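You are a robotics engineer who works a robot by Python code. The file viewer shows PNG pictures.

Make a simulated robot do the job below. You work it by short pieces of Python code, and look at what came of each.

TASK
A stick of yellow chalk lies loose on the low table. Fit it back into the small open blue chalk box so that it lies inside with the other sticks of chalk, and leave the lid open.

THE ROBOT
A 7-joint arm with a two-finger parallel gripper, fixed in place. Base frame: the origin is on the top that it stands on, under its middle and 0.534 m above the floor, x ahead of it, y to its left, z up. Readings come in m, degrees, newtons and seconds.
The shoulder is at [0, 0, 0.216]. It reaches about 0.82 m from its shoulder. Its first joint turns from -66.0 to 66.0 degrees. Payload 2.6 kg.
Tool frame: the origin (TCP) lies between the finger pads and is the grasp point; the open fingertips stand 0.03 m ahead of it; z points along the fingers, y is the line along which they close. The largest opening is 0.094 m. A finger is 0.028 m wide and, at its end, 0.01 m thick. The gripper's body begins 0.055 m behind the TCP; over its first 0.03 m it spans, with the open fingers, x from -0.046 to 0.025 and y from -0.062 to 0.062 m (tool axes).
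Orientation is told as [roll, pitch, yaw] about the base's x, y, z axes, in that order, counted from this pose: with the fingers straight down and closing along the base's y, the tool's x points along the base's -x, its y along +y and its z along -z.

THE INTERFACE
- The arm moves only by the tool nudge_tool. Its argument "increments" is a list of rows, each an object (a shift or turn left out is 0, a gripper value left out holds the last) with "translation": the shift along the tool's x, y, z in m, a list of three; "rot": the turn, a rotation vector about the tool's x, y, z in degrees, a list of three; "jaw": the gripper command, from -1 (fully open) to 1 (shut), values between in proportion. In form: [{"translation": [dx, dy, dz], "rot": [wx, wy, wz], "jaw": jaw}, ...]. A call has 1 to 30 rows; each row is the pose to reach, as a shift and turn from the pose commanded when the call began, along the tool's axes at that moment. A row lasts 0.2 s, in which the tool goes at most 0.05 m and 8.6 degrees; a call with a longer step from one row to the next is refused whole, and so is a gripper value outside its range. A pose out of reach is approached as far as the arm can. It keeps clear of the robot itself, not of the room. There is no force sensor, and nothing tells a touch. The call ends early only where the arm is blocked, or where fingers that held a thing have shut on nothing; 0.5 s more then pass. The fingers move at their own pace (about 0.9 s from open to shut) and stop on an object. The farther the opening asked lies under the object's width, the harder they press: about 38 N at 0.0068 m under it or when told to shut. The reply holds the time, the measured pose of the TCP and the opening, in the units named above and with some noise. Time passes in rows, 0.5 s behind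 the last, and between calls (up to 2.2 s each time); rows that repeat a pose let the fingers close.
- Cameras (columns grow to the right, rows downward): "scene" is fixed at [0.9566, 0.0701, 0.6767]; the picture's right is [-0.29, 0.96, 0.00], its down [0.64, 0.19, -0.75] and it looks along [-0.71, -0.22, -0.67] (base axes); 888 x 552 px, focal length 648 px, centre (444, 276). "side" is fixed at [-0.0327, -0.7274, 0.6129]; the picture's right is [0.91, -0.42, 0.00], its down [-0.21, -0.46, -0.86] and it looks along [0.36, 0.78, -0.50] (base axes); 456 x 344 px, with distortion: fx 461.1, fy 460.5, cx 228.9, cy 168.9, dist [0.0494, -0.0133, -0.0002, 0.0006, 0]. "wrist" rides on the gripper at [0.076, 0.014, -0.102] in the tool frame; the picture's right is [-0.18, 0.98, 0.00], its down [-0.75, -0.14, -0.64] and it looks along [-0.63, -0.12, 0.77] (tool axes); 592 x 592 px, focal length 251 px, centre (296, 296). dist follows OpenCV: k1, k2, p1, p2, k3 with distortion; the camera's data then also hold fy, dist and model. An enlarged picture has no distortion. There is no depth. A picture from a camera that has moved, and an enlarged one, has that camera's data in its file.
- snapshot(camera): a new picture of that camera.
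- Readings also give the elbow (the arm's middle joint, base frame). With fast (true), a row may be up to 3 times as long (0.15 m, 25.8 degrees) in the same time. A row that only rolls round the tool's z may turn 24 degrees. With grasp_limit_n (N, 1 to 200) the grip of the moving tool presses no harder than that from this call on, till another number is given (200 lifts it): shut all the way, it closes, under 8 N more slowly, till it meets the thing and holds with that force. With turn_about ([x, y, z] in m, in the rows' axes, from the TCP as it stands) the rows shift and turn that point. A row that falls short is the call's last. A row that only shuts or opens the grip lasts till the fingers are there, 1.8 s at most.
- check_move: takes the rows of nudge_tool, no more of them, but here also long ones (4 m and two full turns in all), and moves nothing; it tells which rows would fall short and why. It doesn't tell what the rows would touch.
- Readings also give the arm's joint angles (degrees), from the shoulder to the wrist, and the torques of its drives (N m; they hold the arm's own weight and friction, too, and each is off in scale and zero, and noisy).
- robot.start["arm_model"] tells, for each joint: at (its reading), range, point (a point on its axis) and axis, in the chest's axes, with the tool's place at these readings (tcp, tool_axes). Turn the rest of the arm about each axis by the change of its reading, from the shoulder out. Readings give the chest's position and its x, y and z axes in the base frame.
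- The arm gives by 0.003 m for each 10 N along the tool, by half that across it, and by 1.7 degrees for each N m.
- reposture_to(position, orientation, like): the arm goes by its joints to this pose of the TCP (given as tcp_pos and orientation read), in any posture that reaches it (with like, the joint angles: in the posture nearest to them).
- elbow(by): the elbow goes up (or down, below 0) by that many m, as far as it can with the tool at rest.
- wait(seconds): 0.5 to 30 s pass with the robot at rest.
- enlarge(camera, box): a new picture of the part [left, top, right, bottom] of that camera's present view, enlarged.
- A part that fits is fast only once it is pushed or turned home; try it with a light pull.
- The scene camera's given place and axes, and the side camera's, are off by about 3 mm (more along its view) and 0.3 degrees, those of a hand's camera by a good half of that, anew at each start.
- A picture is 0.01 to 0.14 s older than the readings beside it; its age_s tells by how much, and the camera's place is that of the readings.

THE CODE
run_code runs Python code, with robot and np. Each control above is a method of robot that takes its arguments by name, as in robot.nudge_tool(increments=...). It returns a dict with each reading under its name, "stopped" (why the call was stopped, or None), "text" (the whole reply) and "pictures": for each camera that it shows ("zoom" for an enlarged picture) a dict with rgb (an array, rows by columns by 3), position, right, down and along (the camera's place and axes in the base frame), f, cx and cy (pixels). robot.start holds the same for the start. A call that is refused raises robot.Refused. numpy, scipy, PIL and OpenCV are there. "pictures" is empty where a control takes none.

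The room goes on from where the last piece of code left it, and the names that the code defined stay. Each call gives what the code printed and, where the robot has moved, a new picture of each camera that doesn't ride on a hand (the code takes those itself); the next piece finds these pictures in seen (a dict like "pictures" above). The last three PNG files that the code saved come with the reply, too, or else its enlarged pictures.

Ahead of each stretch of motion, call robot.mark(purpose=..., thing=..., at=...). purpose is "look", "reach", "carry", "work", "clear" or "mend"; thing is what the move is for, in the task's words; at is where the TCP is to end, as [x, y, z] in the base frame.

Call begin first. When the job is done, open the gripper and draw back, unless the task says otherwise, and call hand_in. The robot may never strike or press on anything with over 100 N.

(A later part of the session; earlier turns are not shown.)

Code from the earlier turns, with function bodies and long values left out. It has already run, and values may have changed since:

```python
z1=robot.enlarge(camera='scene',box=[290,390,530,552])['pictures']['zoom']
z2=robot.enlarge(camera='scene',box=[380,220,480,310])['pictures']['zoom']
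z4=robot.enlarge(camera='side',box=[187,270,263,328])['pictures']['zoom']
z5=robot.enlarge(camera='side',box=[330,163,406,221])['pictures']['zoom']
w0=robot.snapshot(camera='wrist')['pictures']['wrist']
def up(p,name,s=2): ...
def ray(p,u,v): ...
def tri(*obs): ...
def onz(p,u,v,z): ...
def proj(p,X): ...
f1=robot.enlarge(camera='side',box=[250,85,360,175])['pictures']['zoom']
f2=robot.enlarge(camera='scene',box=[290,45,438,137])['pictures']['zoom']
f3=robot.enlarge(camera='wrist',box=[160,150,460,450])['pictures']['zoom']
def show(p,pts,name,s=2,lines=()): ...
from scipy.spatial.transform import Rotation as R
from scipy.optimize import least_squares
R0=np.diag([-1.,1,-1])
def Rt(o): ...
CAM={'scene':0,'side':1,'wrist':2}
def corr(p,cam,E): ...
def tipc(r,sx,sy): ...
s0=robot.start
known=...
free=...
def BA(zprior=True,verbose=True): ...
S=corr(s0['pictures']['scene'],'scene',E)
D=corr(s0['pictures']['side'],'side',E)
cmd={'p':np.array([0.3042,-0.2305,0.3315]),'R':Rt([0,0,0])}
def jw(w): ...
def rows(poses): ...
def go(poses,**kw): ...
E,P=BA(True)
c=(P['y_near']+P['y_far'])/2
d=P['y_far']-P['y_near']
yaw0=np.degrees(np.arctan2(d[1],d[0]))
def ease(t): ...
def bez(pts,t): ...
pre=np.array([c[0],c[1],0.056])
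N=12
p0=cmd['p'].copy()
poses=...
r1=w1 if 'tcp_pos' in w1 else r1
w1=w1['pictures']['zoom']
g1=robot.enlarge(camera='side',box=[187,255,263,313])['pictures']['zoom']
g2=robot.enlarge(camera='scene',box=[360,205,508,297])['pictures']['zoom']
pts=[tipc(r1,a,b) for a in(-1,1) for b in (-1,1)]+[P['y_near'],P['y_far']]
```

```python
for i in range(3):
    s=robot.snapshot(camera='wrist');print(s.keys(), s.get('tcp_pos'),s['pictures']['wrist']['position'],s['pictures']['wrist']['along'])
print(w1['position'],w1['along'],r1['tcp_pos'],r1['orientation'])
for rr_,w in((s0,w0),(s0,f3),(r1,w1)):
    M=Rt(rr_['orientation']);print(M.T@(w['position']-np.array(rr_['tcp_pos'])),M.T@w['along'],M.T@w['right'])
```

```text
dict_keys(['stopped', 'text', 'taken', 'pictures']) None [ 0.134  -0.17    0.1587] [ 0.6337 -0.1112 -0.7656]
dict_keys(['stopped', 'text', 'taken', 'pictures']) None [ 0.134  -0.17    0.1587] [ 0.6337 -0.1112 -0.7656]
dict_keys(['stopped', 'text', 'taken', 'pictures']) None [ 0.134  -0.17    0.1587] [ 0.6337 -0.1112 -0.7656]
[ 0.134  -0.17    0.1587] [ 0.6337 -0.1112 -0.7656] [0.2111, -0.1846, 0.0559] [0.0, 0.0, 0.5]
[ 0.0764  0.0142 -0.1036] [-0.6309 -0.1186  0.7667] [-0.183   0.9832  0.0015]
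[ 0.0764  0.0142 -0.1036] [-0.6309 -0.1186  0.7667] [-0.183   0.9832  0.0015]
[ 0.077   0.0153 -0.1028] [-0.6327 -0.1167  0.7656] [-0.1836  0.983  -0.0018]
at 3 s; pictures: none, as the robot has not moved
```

```python
Mw=np.stack([[-0.1833,0.9831,0.0],[0,0,0],[-0.6319,-0.1178,0.7660]],1);Mw[:,1]=np.cross(Mw[:,2],Mw[:,0]);Mw=R.from_matrix(Mw).as_matrix()
tw=np.array([0.0763,0.0142,-0.1023])
stops={0:(np.array([0.3042,-0.2305,0.3315]),Rt([0,0,0])),1:((cmd['p']+np.array(r1['tcp_pos']))/2,Rt([0,0,0.53]))}
def stop_pose(k,T):
    p,M=stops[k];t=T[k];return p+t[:3],R.from_rotvec(t[3:]).as_matrix()@M
def camof(cam,p,E,T):
    if isinstance(cam,int):
        pp,M=stop_pose(cam,T);q=dict(p);q['position']=pp+M@tw;q['right'],q['down'],q['along']=(M@Mw).T
        return corr(q,'wrist',E)
    return corr(p,cam,E)
# (cam, pic,u,v, stop, sx, sy, width)
kn=[('side',f1,251/2.5,516/2.5,0,1,1,.094),('side',f1,403/2.5,485/2.5,0,-1,1,.094),
('scene',f2,317/1.5,674/1.5,0,-1,-1,.094),('scene',f2,400/1.5,583/1.5,0,1,-1,.094),('scene',f2,987/1.5,777/1.5,0,-1,1,.094),
(0,f3,860/2,274/2,0,1,1,.094),(0,f3,856/2,442/2,0,-1,1,.094),(0,f3,207/2,386/2,0,1,-1,.094),(0,f3,268/2,528/2,0,-1,-1,.094),
(1,w1,733/2,704/2,1,1,1,.030),(1,w1,411/2,762/2,1,1,-1,.030),(1,w1,473/2,982/2,1,-1,-1,.030),
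('side',g1,323/2,367/2,1,1,1,.030),('scene',g2,527/1.5,486/1.5,1,-1,-1,.030),('scene',g2,576/1.5,392/1.5,1,1,-1,.030),('scene',g2,701/1.5,520/1.5,1,-1,1,.030)]
for n in free: free[n]=[((0,)+o[1:]) if o[0]=='wrist' else o for o in free[n]]
free['y_near'].append((1,w1,509/2,377/2));free['y_far'].append((1,w1,641/2,1024/2));free['y_far'].append(('scene',g2,568/1.5,691/1.5))
def BA2(zprior=True,res=False):
    names=list(free);ks=list(stops);n0=21+6*len(ks)
    T0={k:np.zeros(6) for k in ks}
    x0=np.concatenate([np.zeros(n0)]+[tri(*[(camof(o[0],o[1],np.zeros(18),T0),o[2],o[3]) for o in free[n]])[0] for n in names])
    sg=np.array([.002,.002,.004,.004,.004,.004]*2+[.0012,.0012,.002,.0025,.0025,.0025]+[.0005,.0005,.0005]+[.0004,.0004,.0004,.001,.001,.001]*len(ks))
    def f(x,pr=False):
        E=x[:18];G=x[18:21];T={k:x[21+6*i:27+6*i] for i,k in enumerate(ks)};r=[x[:n0]/sg]
        def rr(cam,p,u,v,X,n=''):
            q=camof(cam,p,E,T);d=(X-q['position'])@q['along'];e=(proj(q,X)-[u,v])/q['f']*d
            if pr:print(n,cam,(e*1000).round(2))
            return e/(0.0002+0.0012*d if isinstance(cam,int) else 0.0004)
        for cam,p,u,v,k,sx,sy,w in kn:
            pp,M=stop_pose(k,T);r.append(rr(cam,p,u,v,pp+M@np.array([sx*(0.0135+G[0]),sy*(w/2+0.0008+G[1]),0.03+G[2]])))
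        for i,n in enumerate(names):
            X=x[n0+3*i:n0+3+3*i]
            for o in free[n]:r.append(rr(*o,X,n))
            if zprior and n.startswith('y_'):r.append([(X[2]-0.0049)/0.0003])
        return np.concatenate(r)
    s=least_squares(f,x0,x_scale=1e-3);x=s.x
    P={n:x[n0+3*i:n0+3+3*i] for i,n in enumerate(names)};T={k:x[21+6*i:27+6*i] for i,k in enumerate(ks)}
    print('chi2',2*s.cost,len(s.fun)-len(x0));print(x[:18].reshape(3,6),x[18:21],T)
    for n in P:print(n,P[n])
    if res:f(x,True)
    return x[:18],T,P
BA2(False,True);E,T,P=BA2()
q=camof(1,w1,E,T)
for (a,b) in (((462,400),(559,380)),((529,700),(617,682))):
    ax=P['y_far']-P['y_near'];ax/=np.linalg.norm(ax);ds=[]
    for u,v in (a,b):
        o,d=ray(q,u/2,v/2);n=np.cross(d,ax);n/=np.linalg.norm(n);ds.append((o-P['y_near'])@n)
    print(ds)
```

```text
chi2 26.781678589063905 52
[[-0.0007 -0.0017 -0.0009  0.0049 -0.0052  0.0001]
 [-0.0005 -0.0007  0.0029  0.0006  0.0005  0.0005]
 [-0.0001 -0.0006  0.0001  0.0001  0.0004 -0.0026]] [0.0001 0.     0.    ] {0: array([ 0.0001, -0.0003, -0.0001, -0.0003,  0.0001,  0.0001]), 1: array([-0.    ,  0.0003,  0.    ,  0.    , -0.0001,  0.    ])}
y_near [ 0.1702 -0.1854  0.0039]
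y_far [ 0.2498 -0.1846  0.004 ]
c0 [ 0.5435 -0.1141  0.061 ]
c1 [0.5934 0.0105 0.0606]
c2 [ 0.6573 -0.0156  0.0608]
c3 [ 0.607  -0.1398  0.061 ]
pink0 [ 0.573  -0.1015  0.0475]
pink1 [ 0.6023 -0.028   0.0475]
blue0 [ 0.5949 -0.1106  0.0473]
blue1 [ 0.6245 -0.0369  0.0476]
 side [0.17 0.05]
 side [-0.24 -0.11]
 scene [0.03 0.07]
 scene [0.17 0.03]
 scene [-0.05 -0.13]
 0 [ 0.05 -0.07]
 0 [-0.02 -0.43]
 0 [-0.   -0.21]
 0 [ 0.49 -0.08]
 1 [-0.08  0.17]
 1 [-0.29 -0.11]
 1 [0.   0.43]
 side [ 0.12 -0.21]
 scene [-0.09  0.08]
 scene [-0.26 -0.04]
 scene [-0.09 -0.09]
y_near scene [ 0.51 -0.21]
y_near side [0.17 0.13]
y_near 0 [-0.3   0.32]
y_near 1 [-0.08 -0.04]
y_far scene [-0.05  0.38]
y_far side [-0.3   0.05]
y_far 0 [ 0.13 -0.56]
y_far 1 [0.09 0.46]
y_far scene [-0.25 -0.11]
c0 scene [ 0.09 -0.04]
c0 side [0.09 0.04]
c1 scene [-0.01  0.01]
c1 side [-0.01 -0.01]
c2 scene [-0.2   0.09]
c2 side [-0.19 -0.08]
c3 scene [ 0.08 -0.03]
c3 side [0.08 0.03]
pink0 scene [-0.19  0.08]
pink0 side [-0.18 -0.08]
pink1 scene [ 0.3  -0.14]
pink1 side [0.29 0.14]
blue0 scene [-0.31  0.12]
blue0 side [-0.3  -0.11]
blue1 scene [ 0.29 -0.13]
blue1 side [0.28 0.12]
chi2 28.549944465171993 54
[[-0.0006 -0.0017 -0.0006  0.0055 -0.0053 -0.0001]
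 [-0.0005 -0.0008  0.0033  0.001   0.0005  0.0006]
 [-0.0001 -0.0003 -0.0001  0.0001  0.0004 -0.0026]] [ 0.0001  0.     -0.0004] {0: array([ 0.    , -0.0003, -0.0001, -0.0003,  0.0001,  0.0001]), 1: array([-0.    ,  0.0003,  0.0003,  0.    , -0.0001,  0.    ])}
y_near [ 0.1703 -0.1854  0.0048]
y_far [ 0.2498 -0.1846  0.0048]
c0 [ 0.5433 -0.1141  0.0617]
c1 [0.5932 0.0104 0.0614]
c2 [ 0.6571 -0.0157  0.0616]
c3 [ 0.6068 -0.1398  0.0617]
pink0 [ 0.5728 -0.1015  0.0482]
pink1 [ 0.6021 -0.0281  0.0482]
blue0 [ 0.5947 -0.1106  0.048 ]
blue1 [ 0.6243 -0.0369  0.0483]
[np.float64(0.0047761413762999905), np.float64(-0.0047519895159647335)]
[np.float64(0.004863670547912493), np.float64(-0.0049705400081838675)]
at 3 s; pictures: none, as the robot has not moved
```

```python
g=np.array([0.2100,-0.1850,0.0320]);p0=cmd['p'].copy()
robot.mark(purpose='reach',thing='yellow chalk',at=g.tolist())
poses=[(p0+(g-p0)*s,[0,0,yaw0],w) for s,w in((0.3,0.027),(0.7,0.024),(0.92,0.021),(1,0.021))]+[(g,[0,0,yaw0],0.0)]
r2=go(poses,grasp_limit_n=10)
w2=robot.enlarge(camera='wrist',box=[196,160,396,360])['pictures']['zoom']
h1=robot.enlarge(camera='side',box=[187,262,263,320])['pictures']['zoom']
h2=robot.enlarge(camera='scene',box=[360,215,508,307])['pictures']['zoom']
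up(w2,'a.png');up(h1,'b.png');up(h2,'c.png')
```

```text
t: 5.0
tcp_pos: [0.2094, -0.1849, 0.0329]
orientation: [0.0, 0.0, 0.6]
gripper_width: 0.0087
joint angles: [37.6, 18.5, -4.1, 136.7, -4.1, 28.8, -52.3]
joint torques: [0.07, -5.57, -0.28, -3.14, 0.0, 0.02, 0.02]
elbow: [0.0959, -0.0749, 0.5004]
joints allow a turn about the tool's z of: [350.0, -140.0]
chest position: [-0.0004, 0.0001, 0.2158]
chest axes: [[1.0, 0.0, 0.0], [0.0, 1.0, 0.0], [0.0, 0.0, 1.0]]
at 5 s; pictures: scene, side, a.png, b.png, c.png
```

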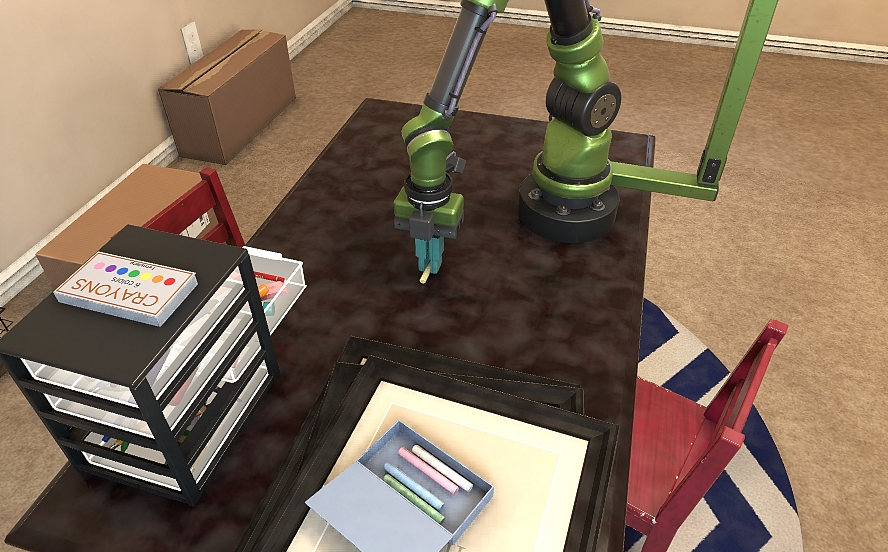

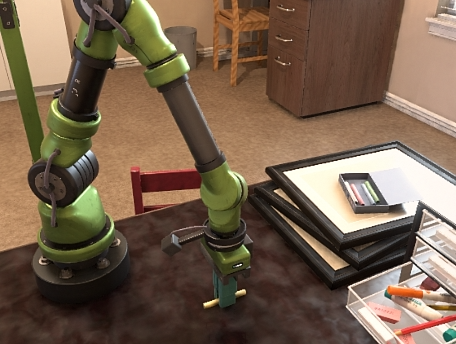

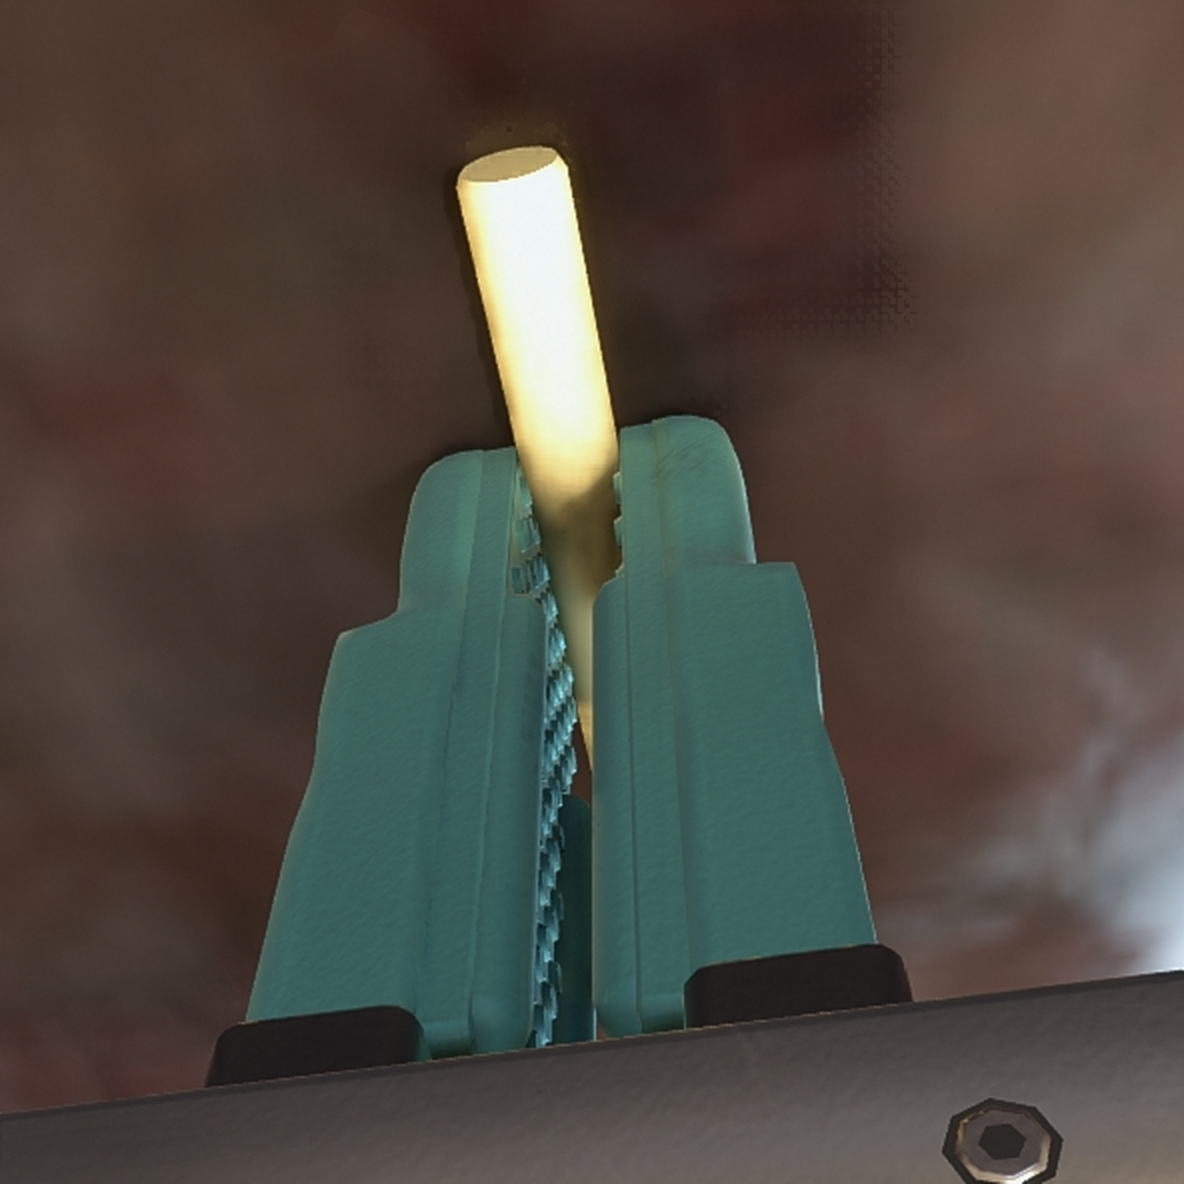

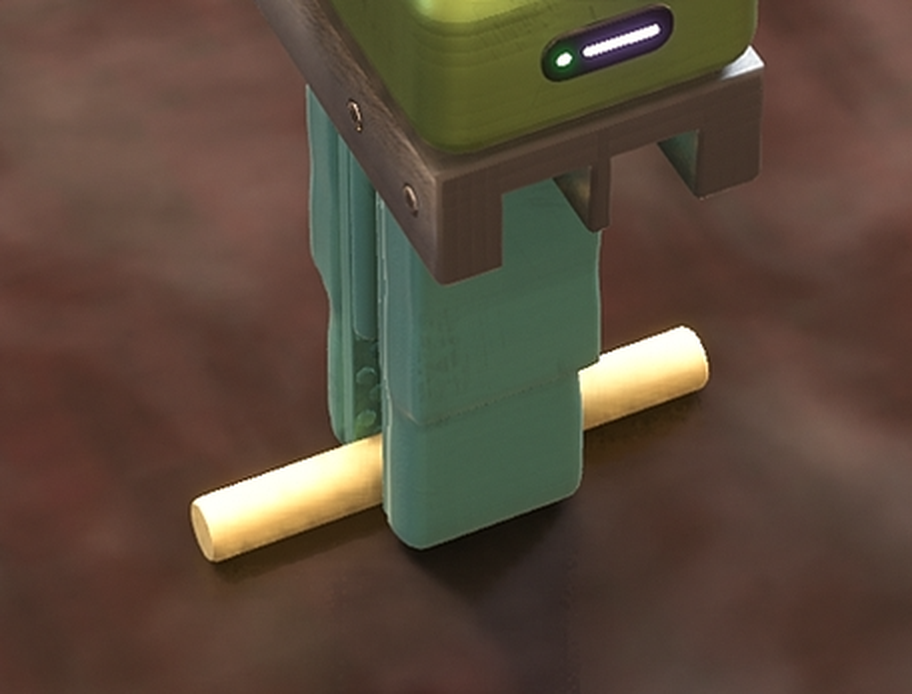

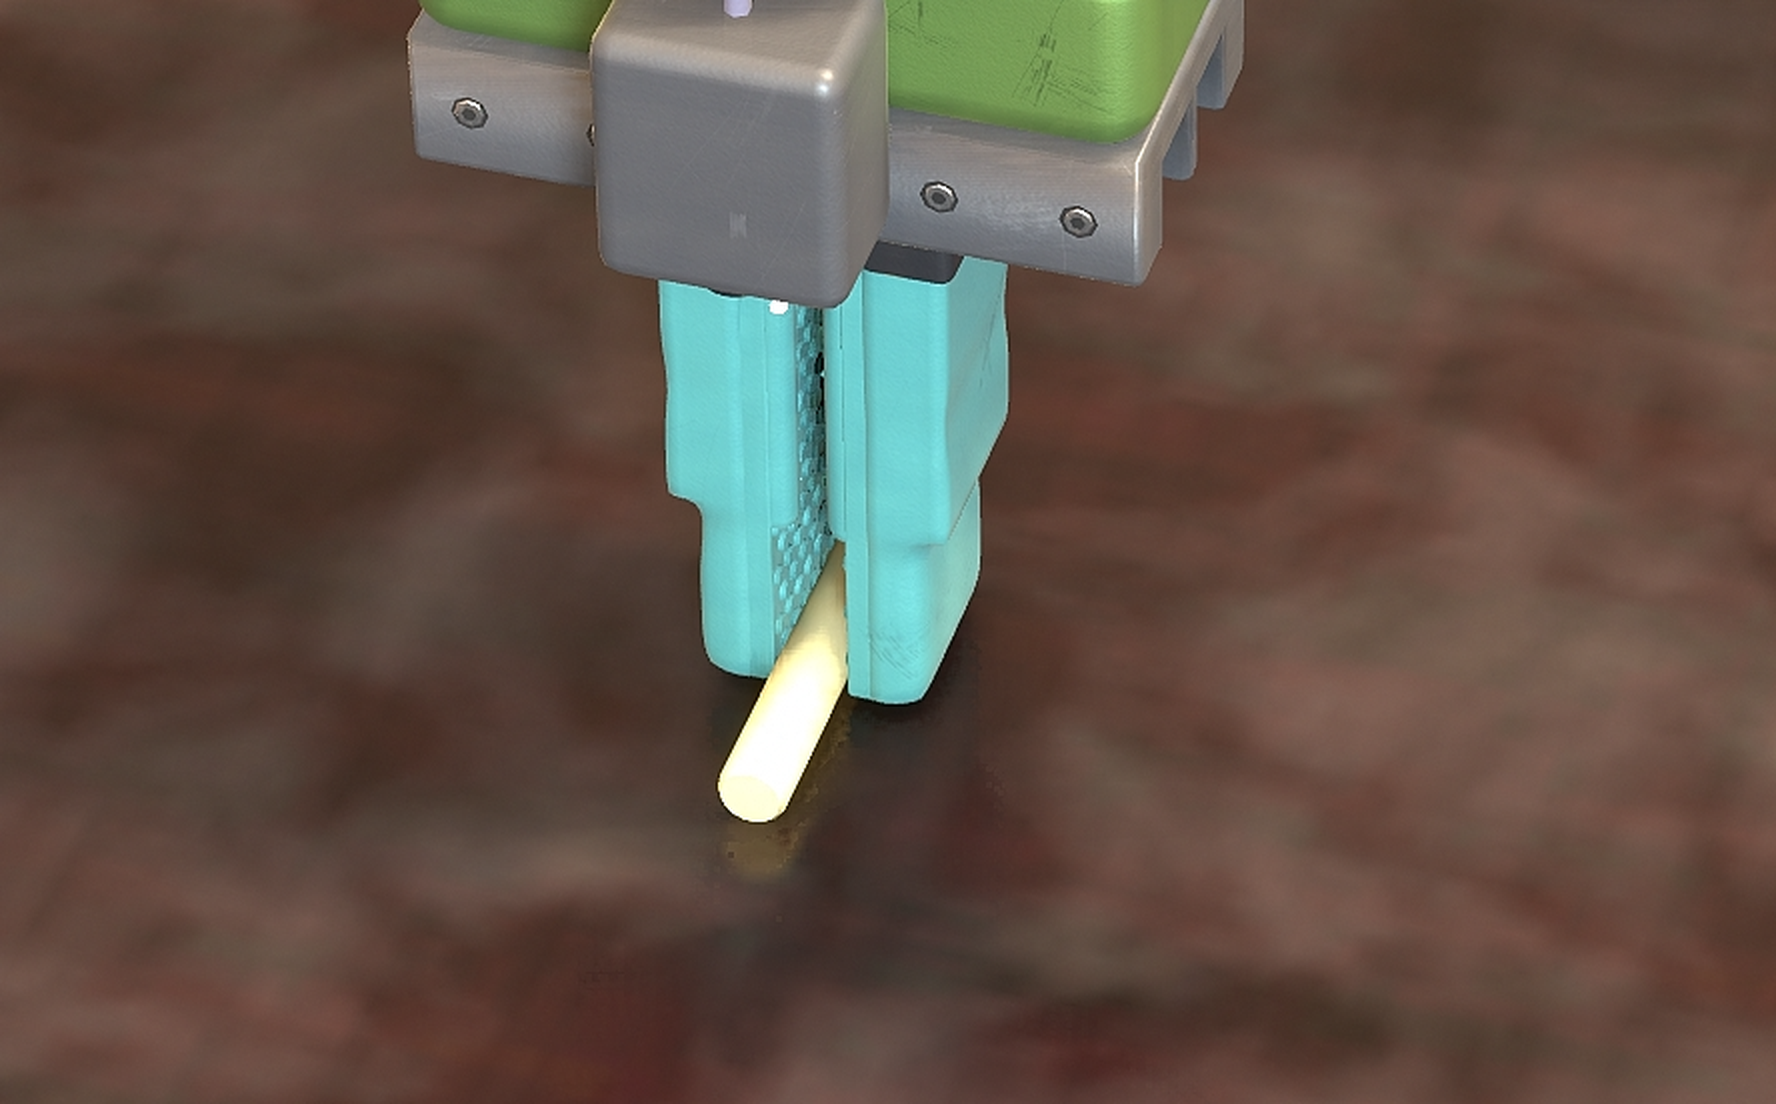

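```python
tc=(P['pink0']+P['pink1']+P['blue0']+P['blue1'])/4
d=P['pink1']+P['blue1']-P['pink0']-P['blue0'];yaw1=float(np.degrees(np.arctan2(d[1],d[0])));print(tc,yaw1)
hov=np.array([tc[0],tc[1],0.105]);p0=cmd['p'].copy();N=20
ctrl=[p0,p0+[0,0,0.10],p0+[0.08,0.025,0.15],hov+[-0.1,-0.03,0.08],hov+[0,0,0.06],hov]
poses=[(bez(ctrl,ease(i/N)),[0,0,yaw0+(yaw1-yaw0)*ease(np.clip((i-2)/15,0,1))],None) for i in range(1,N+1)]
st=np.linalg.norm(np.diff([p0]+[p[0] for p in poses],axis=0),axis=1)
if st.max()>0.049:
    ts=np.linspace(0,1,500);pp=np.array([bez(ctrl,t) for t in ts]);L=np.concatenate([[0],np.cumsum(np.linalg.norm(np.diff(pp,axis=0),axis=1))])
    poses=[(bez(ctrl,np.interp(ease(i/N)*L[-1],L,ts)),poses[i-1][1],None) for i in range(1,N+1)]
for p in poses:print(p[0],round(p[1][2],1))
ck=robot.check_move(increments=rows(poses))['text'];print(ck)
if 'every row is in reach' in ck:
    robot.mark(purpose='carry',thing='yellow chalk',at=[float(tc[0]),float(tc[1]),0.084])
    r3=go(poses)
    w3=robot.enlarge(camera='wrist',box=[176,100,416,340])['pictures']['zoom']
    k1=robot.enlarge(camera='side',box=[330,160,406,218])['pictures']['zoom']
    k2=robot.enlarge(camera='scene',box=[320,405,530,545])['pictures']['zoom']
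    up(w3,'a.png');up(k1,'b.png');up(k2,'c.png')
```

```text
[ 0.5985 -0.0693  0.0482] 68.17626116383117
[ 0.21   -0.185   0.0351] 0.6
[ 0.2105 -0.1848  0.0442] 0.6
[ 0.2127 -0.1842  0.0589] 1.3
[ 0.2189 -0.1823  0.0783] 3.5
[ 0.2318 -0.1783  0.0997] 7.0
[ 0.2526 -0.172   0.1197] 11.7
[ 0.2802 -0.1637  0.1364] 17.5
[ 0.3126 -0.1541  0.1491] 23.9
[ 0.3479 -0.1436  0.1582] 30.8
[ 0.3848 -0.1326  0.164 ] 37.9
[ 0.4221 -0.1216  0.167 ] 44.8
[ 0.4585 -0.1108  0.1673] 51.3
[ 0.493  -0.1005  0.165 ] 57.0
[ 0.5246 -0.0912  0.1603] 61.7
[ 0.5522 -0.083   0.1528] 65.3
[ 0.5744 -0.0764  0.1426] 67.4
[ 0.5896 -0.0719  0.1299] 68.2
[ 0.5967 -0.0698  0.117 ] 68.2
[ 0.5983 -0.0693  0.1081] 68.2
[ 0.5985 -0.0693  0.105 ] 68.2
every row is in reach
t: 9.4
tcp_pos: [0.5982, -0.0701, 0.1049]
orientation: [-0.1, 0.0, 67.9]
gripper_width: 0.0087
joint angles: [9.4, 64.9, 9.6, 34.0, -38.6, 97.8, -101.8]
joint torques: [0.34, -12.7, 0.62, -5.43, 0.06, -0.06, 0.07]
elbow: [0.2886, -0.0415, 0.3265]
joints allow a turn about the tool's z of: [290.0, -70.0]
chest position: [-0.0004, 0.0001, 0.2158]
chest axes: [[1.0, 0.0, 0.0], [0.0, 1.0, 0.0], [0.0, 0.0, 1.0]]
at 9 s; pictures: scene, side, a.png, b.png, c.png
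```

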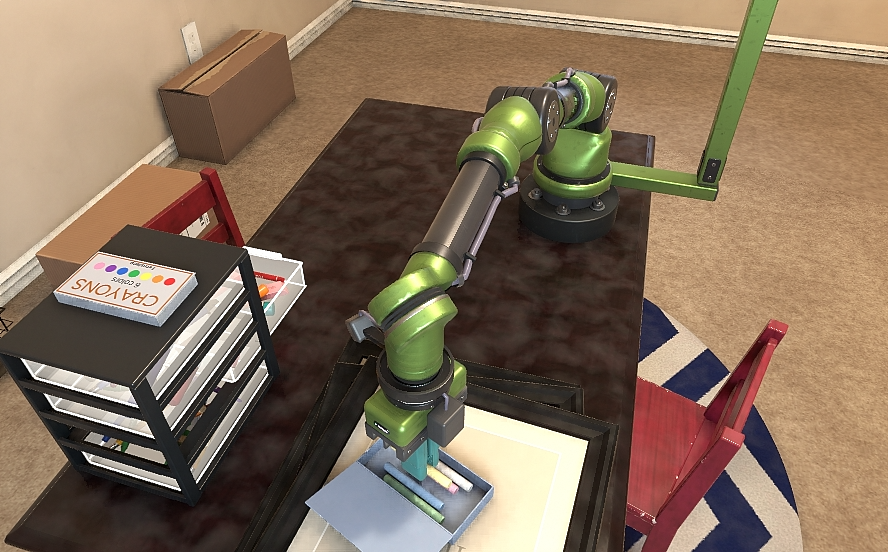

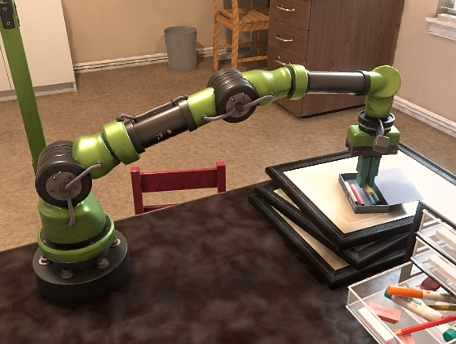

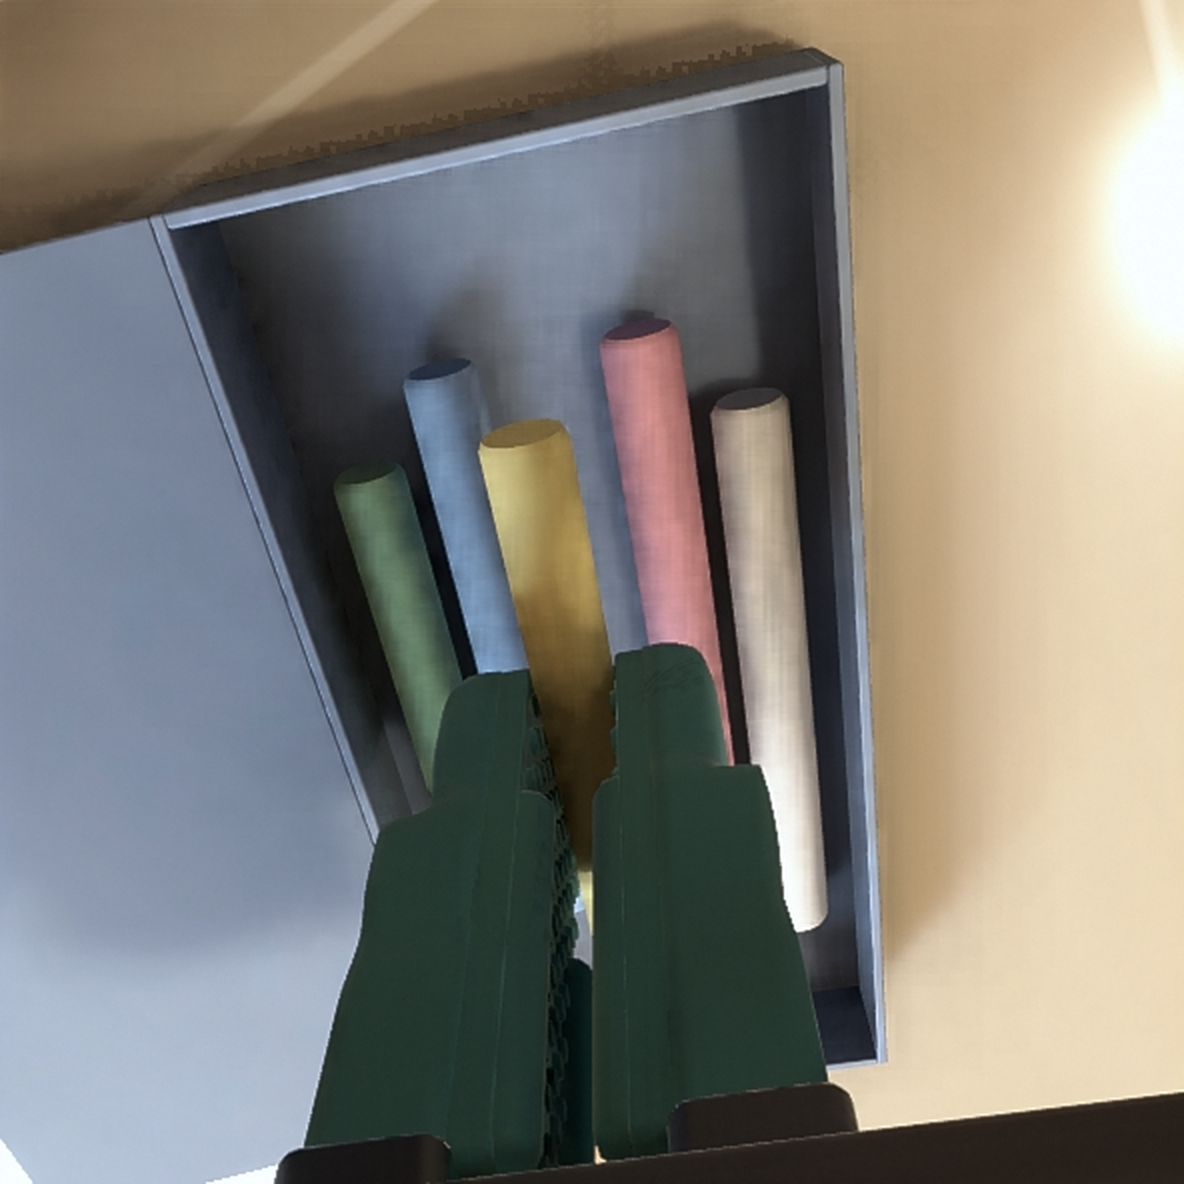

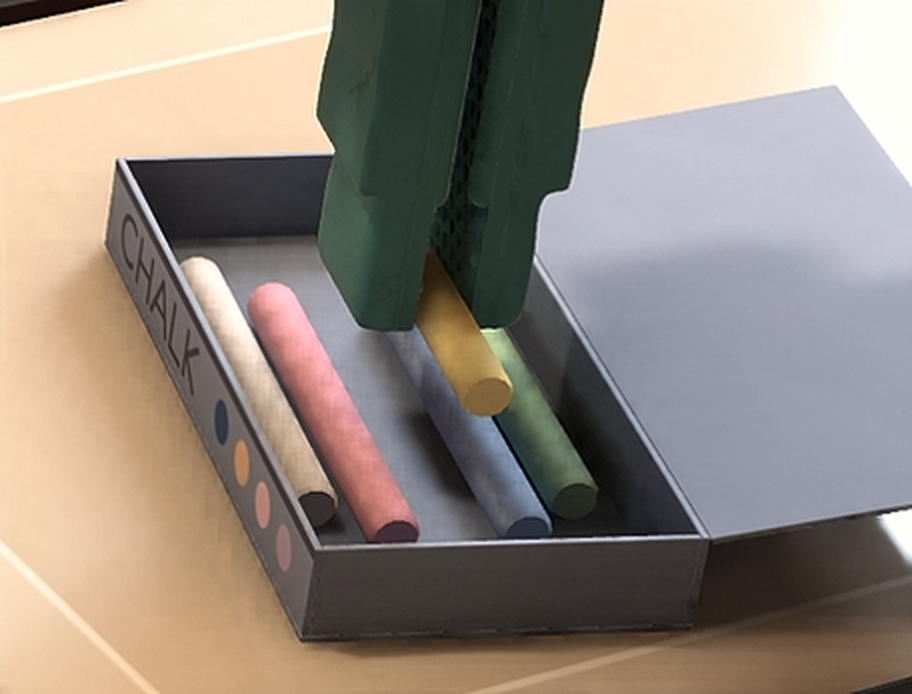

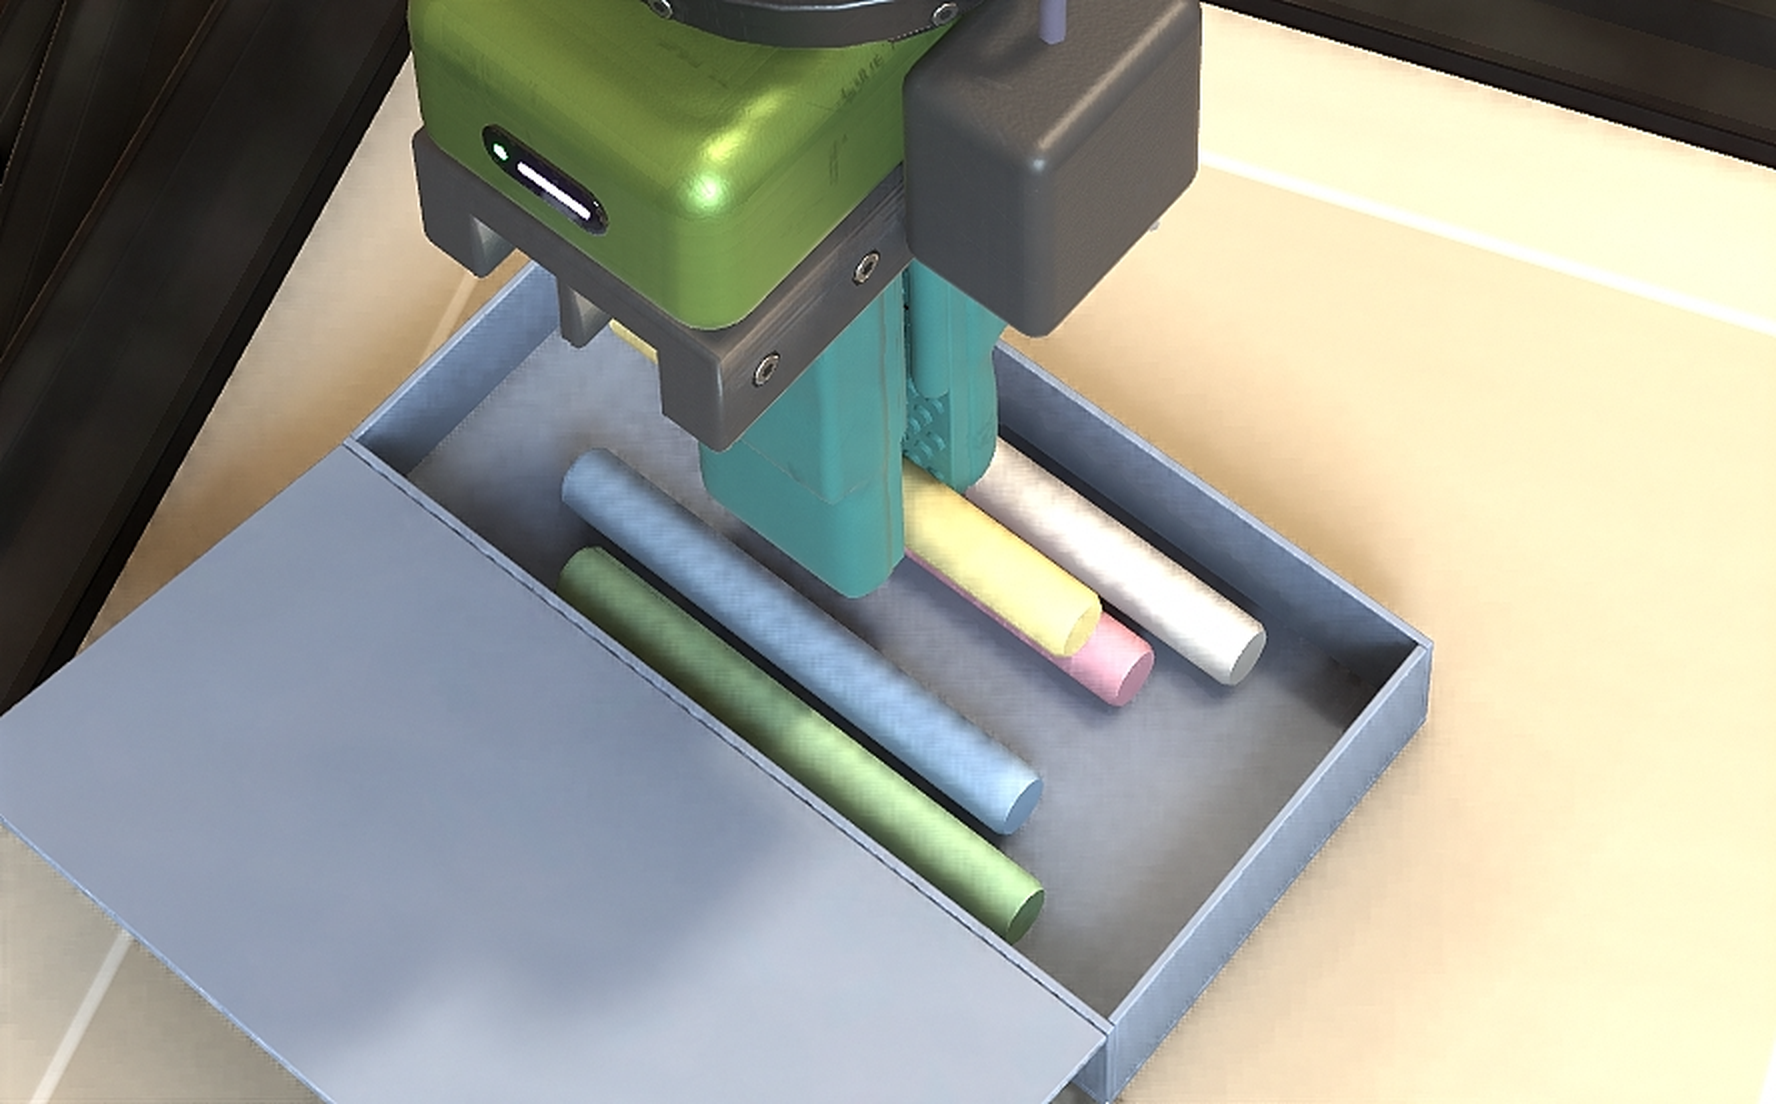

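```python
stops[3]=((cmd['p']+np.array(r3['tcp_pos']))/2,Rt([0,0,68.0]))
kn+=[(3,w3,615/2,654/2,3,1,1,.0087),(3,w3,527/2,670/2,3,1,-1,.0087),('side',k1,412/2,330/2,3,1,1,.0087)]
free['h0']=[(3,w3,522/2,433/2),('side',k1,488/2,397/2)]
free['pink0']=[('scene',z1,414,207),('side',k1,396/2,537/2),(3,w3,638/2,329/2)]
free['blue0']=[('scene',k2,583/2,476/2),('side',k1,527/2,535/2),(3,w3,439/2,369/2)]
free['white0']=[('scene',z1,461,199),('side',k1,315/2,508/2),(3,w3,750/2,399/2)]
free['green0']=[('scene',k2,580/2,574/2),('side',k1,575/2,501/2),(3,w3,367/2,473/2)]
free['c0'].append((3,w3,841/2,65/2));free['c1'].append((3,w3,886/2,1062/2));free['c3'].append((3,w3,154/2,217/2))
E,T,P=BA2(True,True)
pp,M=stop_pose(3,T)
for n in ('h0','pink0','blue0','pink1','blue1','white0','green0','c0','c1','c2','c3'):print(n,(M.T@(P[n]-pp)*1000).round(1))
h1_=onz(corr(k2,'scene',E),1082/2,630/2,P['h0'][2]);print('h1',(M.T@(h1_-pp)*1000).round(1))
for n,u,v in (('pink1',1135,679),('blue1',1023,807)):print(n,(M.T@(onz(corr(k2,'scene',E),u/2,v/2,P['pink0'][2])-pp)*1000).round(1))
```

```text
chi2 34.32479066146921 77
[[-0.0012 -0.0029  0.0014  0.0045 -0.0049  0.0003]
 [-0.0004 -0.0007  0.0037  0.0009  0.0003  0.0003]
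 [-0.0001 -0.0005  0.0004  0.0004  0.0001 -0.0028]] [ 0.0001 -0.     -0.0003] {0: array([-0.0001, -0.0002, -0.0001, -0.0003,  0.0003,  0.0001]), 1: array([-0.0001,  0.0002,  0.0004, -0.    , -0.0001,  0.    ]), 3: array([ 0.0002,  0.0001, -0.0001,  0.    , -0.0001,  0.    ])}
y_near [ 0.1703 -0.1856  0.0048]
y_far [ 0.2496 -0.1847  0.0049]
c0 [ 0.5426 -0.1145  0.0621]
c1 [0.5924 0.0097 0.0618]
c2 [ 0.6562 -0.0163  0.062 ]
c3 [ 0.6061 -0.1402  0.0622]
pink0 [ 0.5717 -0.1022  0.0482]
pink1 [ 0.6013 -0.0287  0.0486]
blue0 [ 0.5939 -0.1113  0.048 ]
blue1 [ 0.6235 -0.0376  0.0487]
h0 [ 0.5835 -0.1064  0.0775]
white0 [ 0.5644 -0.0884  0.0482]
green0 [ 0.6087 -0.1064  0.0482]
 side [0.22 0.03]
 side [-0.27 -0.1 ]
 scene [-0.03  0.06]
 scene [0.08 0.02]
 scene [ 0.05 -0.13]
 0 [ 0.14 -0.05]
 0 [ 0.08 -0.43]
 0 [-0.08 -0.18]
 0 [ 0.39 -0.07]
 1 [-0.1  0.2]
 1 [-0.26 -0.08]
 1 [0.02 0.43]
 side [ 0.17 -0.1 ]
 scene [-0.03  0.17]
 scene [-0.22  0.07]
 scene [-0.09 -0.01]
 3 [ 0.11 -0.06]
 3 [ 0.16 -0.19]
 side [ 0.2  -0.03]
y_near scene [ 0.5  -0.28]
y_near side [0.2  0.05]
y_near 0 [-0.3   0.27]
y_near 1 [-0.1  -0.01]
y_far scene [-0.04  0.36]
y_far side [-0.34  0.06]
y_far 0 [ 0.12 -0.62]
y_far 1 [0.07 0.59]
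y_far scene [-0.24 -0.13]
c0 scene [ 0.17 -0.14]
c0 side [-0.04  0.04]
c0 3 [-0.18 -0.02]
c1 scene [ 0.07 -0.04]
c1 side [ 0.03 -0.03]
c1 3 [-0.06 -0.08]
c2 scene [-0.16  0.07]
c2 side [-0.15 -0.07]
c3 scene [0.03 0.06]
c3 side [ 0.16 -0.08]
c3 3 [ 0.12 -0.07]
pink0 scene [-0.24 -0.04]
pink0 side [-0.19  0.06]
pink0 3 [-0.02  0.15]
pink1 scene [ 0.33 -0.16]
pink1 side [0.33 0.15]
blue0 scene [0.04 0.01]
blue0 side [-0.05 -0.03]
blue0 3 [-0.06 -0.04]
blue1 scene [ 0.32 -0.14]
blue1 side [0.31 0.13]
h0 3 [0.02 0.  ]
h0 side [0.02 0.  ]
white0 scene [-0.33  0.  ]
white0 side [-0.38 -0.02]
white0 3 [-0.11  0.13]
green0 scene [-0.26  0.11]
green0 side [-0.23 -0.11]
green0 3 [ 0.03 -0.02]
h0 [39.8  0.1 27.3]
pink0 [40.3 12.6 56.6]
blue0 [ 40.4 -11.3  56.8]
pink1 [-39.   12.8  56.2]
blue1 [-39.  -11.1  56.1]
white0 [30.3 24.6 56.6]
green0 [ 30.3 -23.2  56.6]
c0 [62.6 35.1 42.7]
c1 [-71.3  35.4  43. ]
c2 [-71.  -33.5  42.8]
c3 [ 62.6 -33.5  42.6]
h1 [-39.6   0.3  27.3]
pink1 [-38.9  12.7  56.6]
blue1 [-38.9 -11.3  56.6]
at 9 s; pictures: none, as the robot has not moved
```

```python
p0=cmd['p'].copy();pl=p0+cmd['R']@np.array([0,0.0005,0.0208])
robot.mark(purpose='carry',thing='yellow chalk',at=pl.tolist())
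r4=go([(p0+(pl-p0)*s,[0,0,yaw1],None) for s in (0.25,0.6,0.87,1)])
w4=robot.enlarge(camera='wrist',box=[176,100,416,340])['pictures']['zoom']
m1=robot.enlarge(camera='side',box=[330,160,406,218])['pictures']['zoom']
m2=robot.enlarge(camera='scene',box=[320,405,530,545])['pictures']['zoom']
up(w4,'a.png');up(m1,'b.png');up(m2,'c.png')
```

```text
t: 10.5
tcp_pos: [0.5975, -0.0678, 0.0844]
orientation: [-0.1, -0.1, 67.9]
gripper_width: 0.0087
joint angles: [9.9, 64.9, 10.2, 37.8, -37.1, 92.9, -99.2]
joint torques: [0.22, -13.29, 0.43, -5.56, 0.04, 0.0, 0.07]
elbow: [0.29, -0.042, 0.3224]
joints allow a turn about the tool's z of: [290.0, -70.0]
chest position: [-0.0004, 0.0001, 0.2158]
chest axes: [[1.0, 0.0, 0.0], [0.0, 1.0, 0.0], [0.0, 0.0, 1.0]]
at 11 s; pictures: scene, side, a.png, b.png, c.png
```

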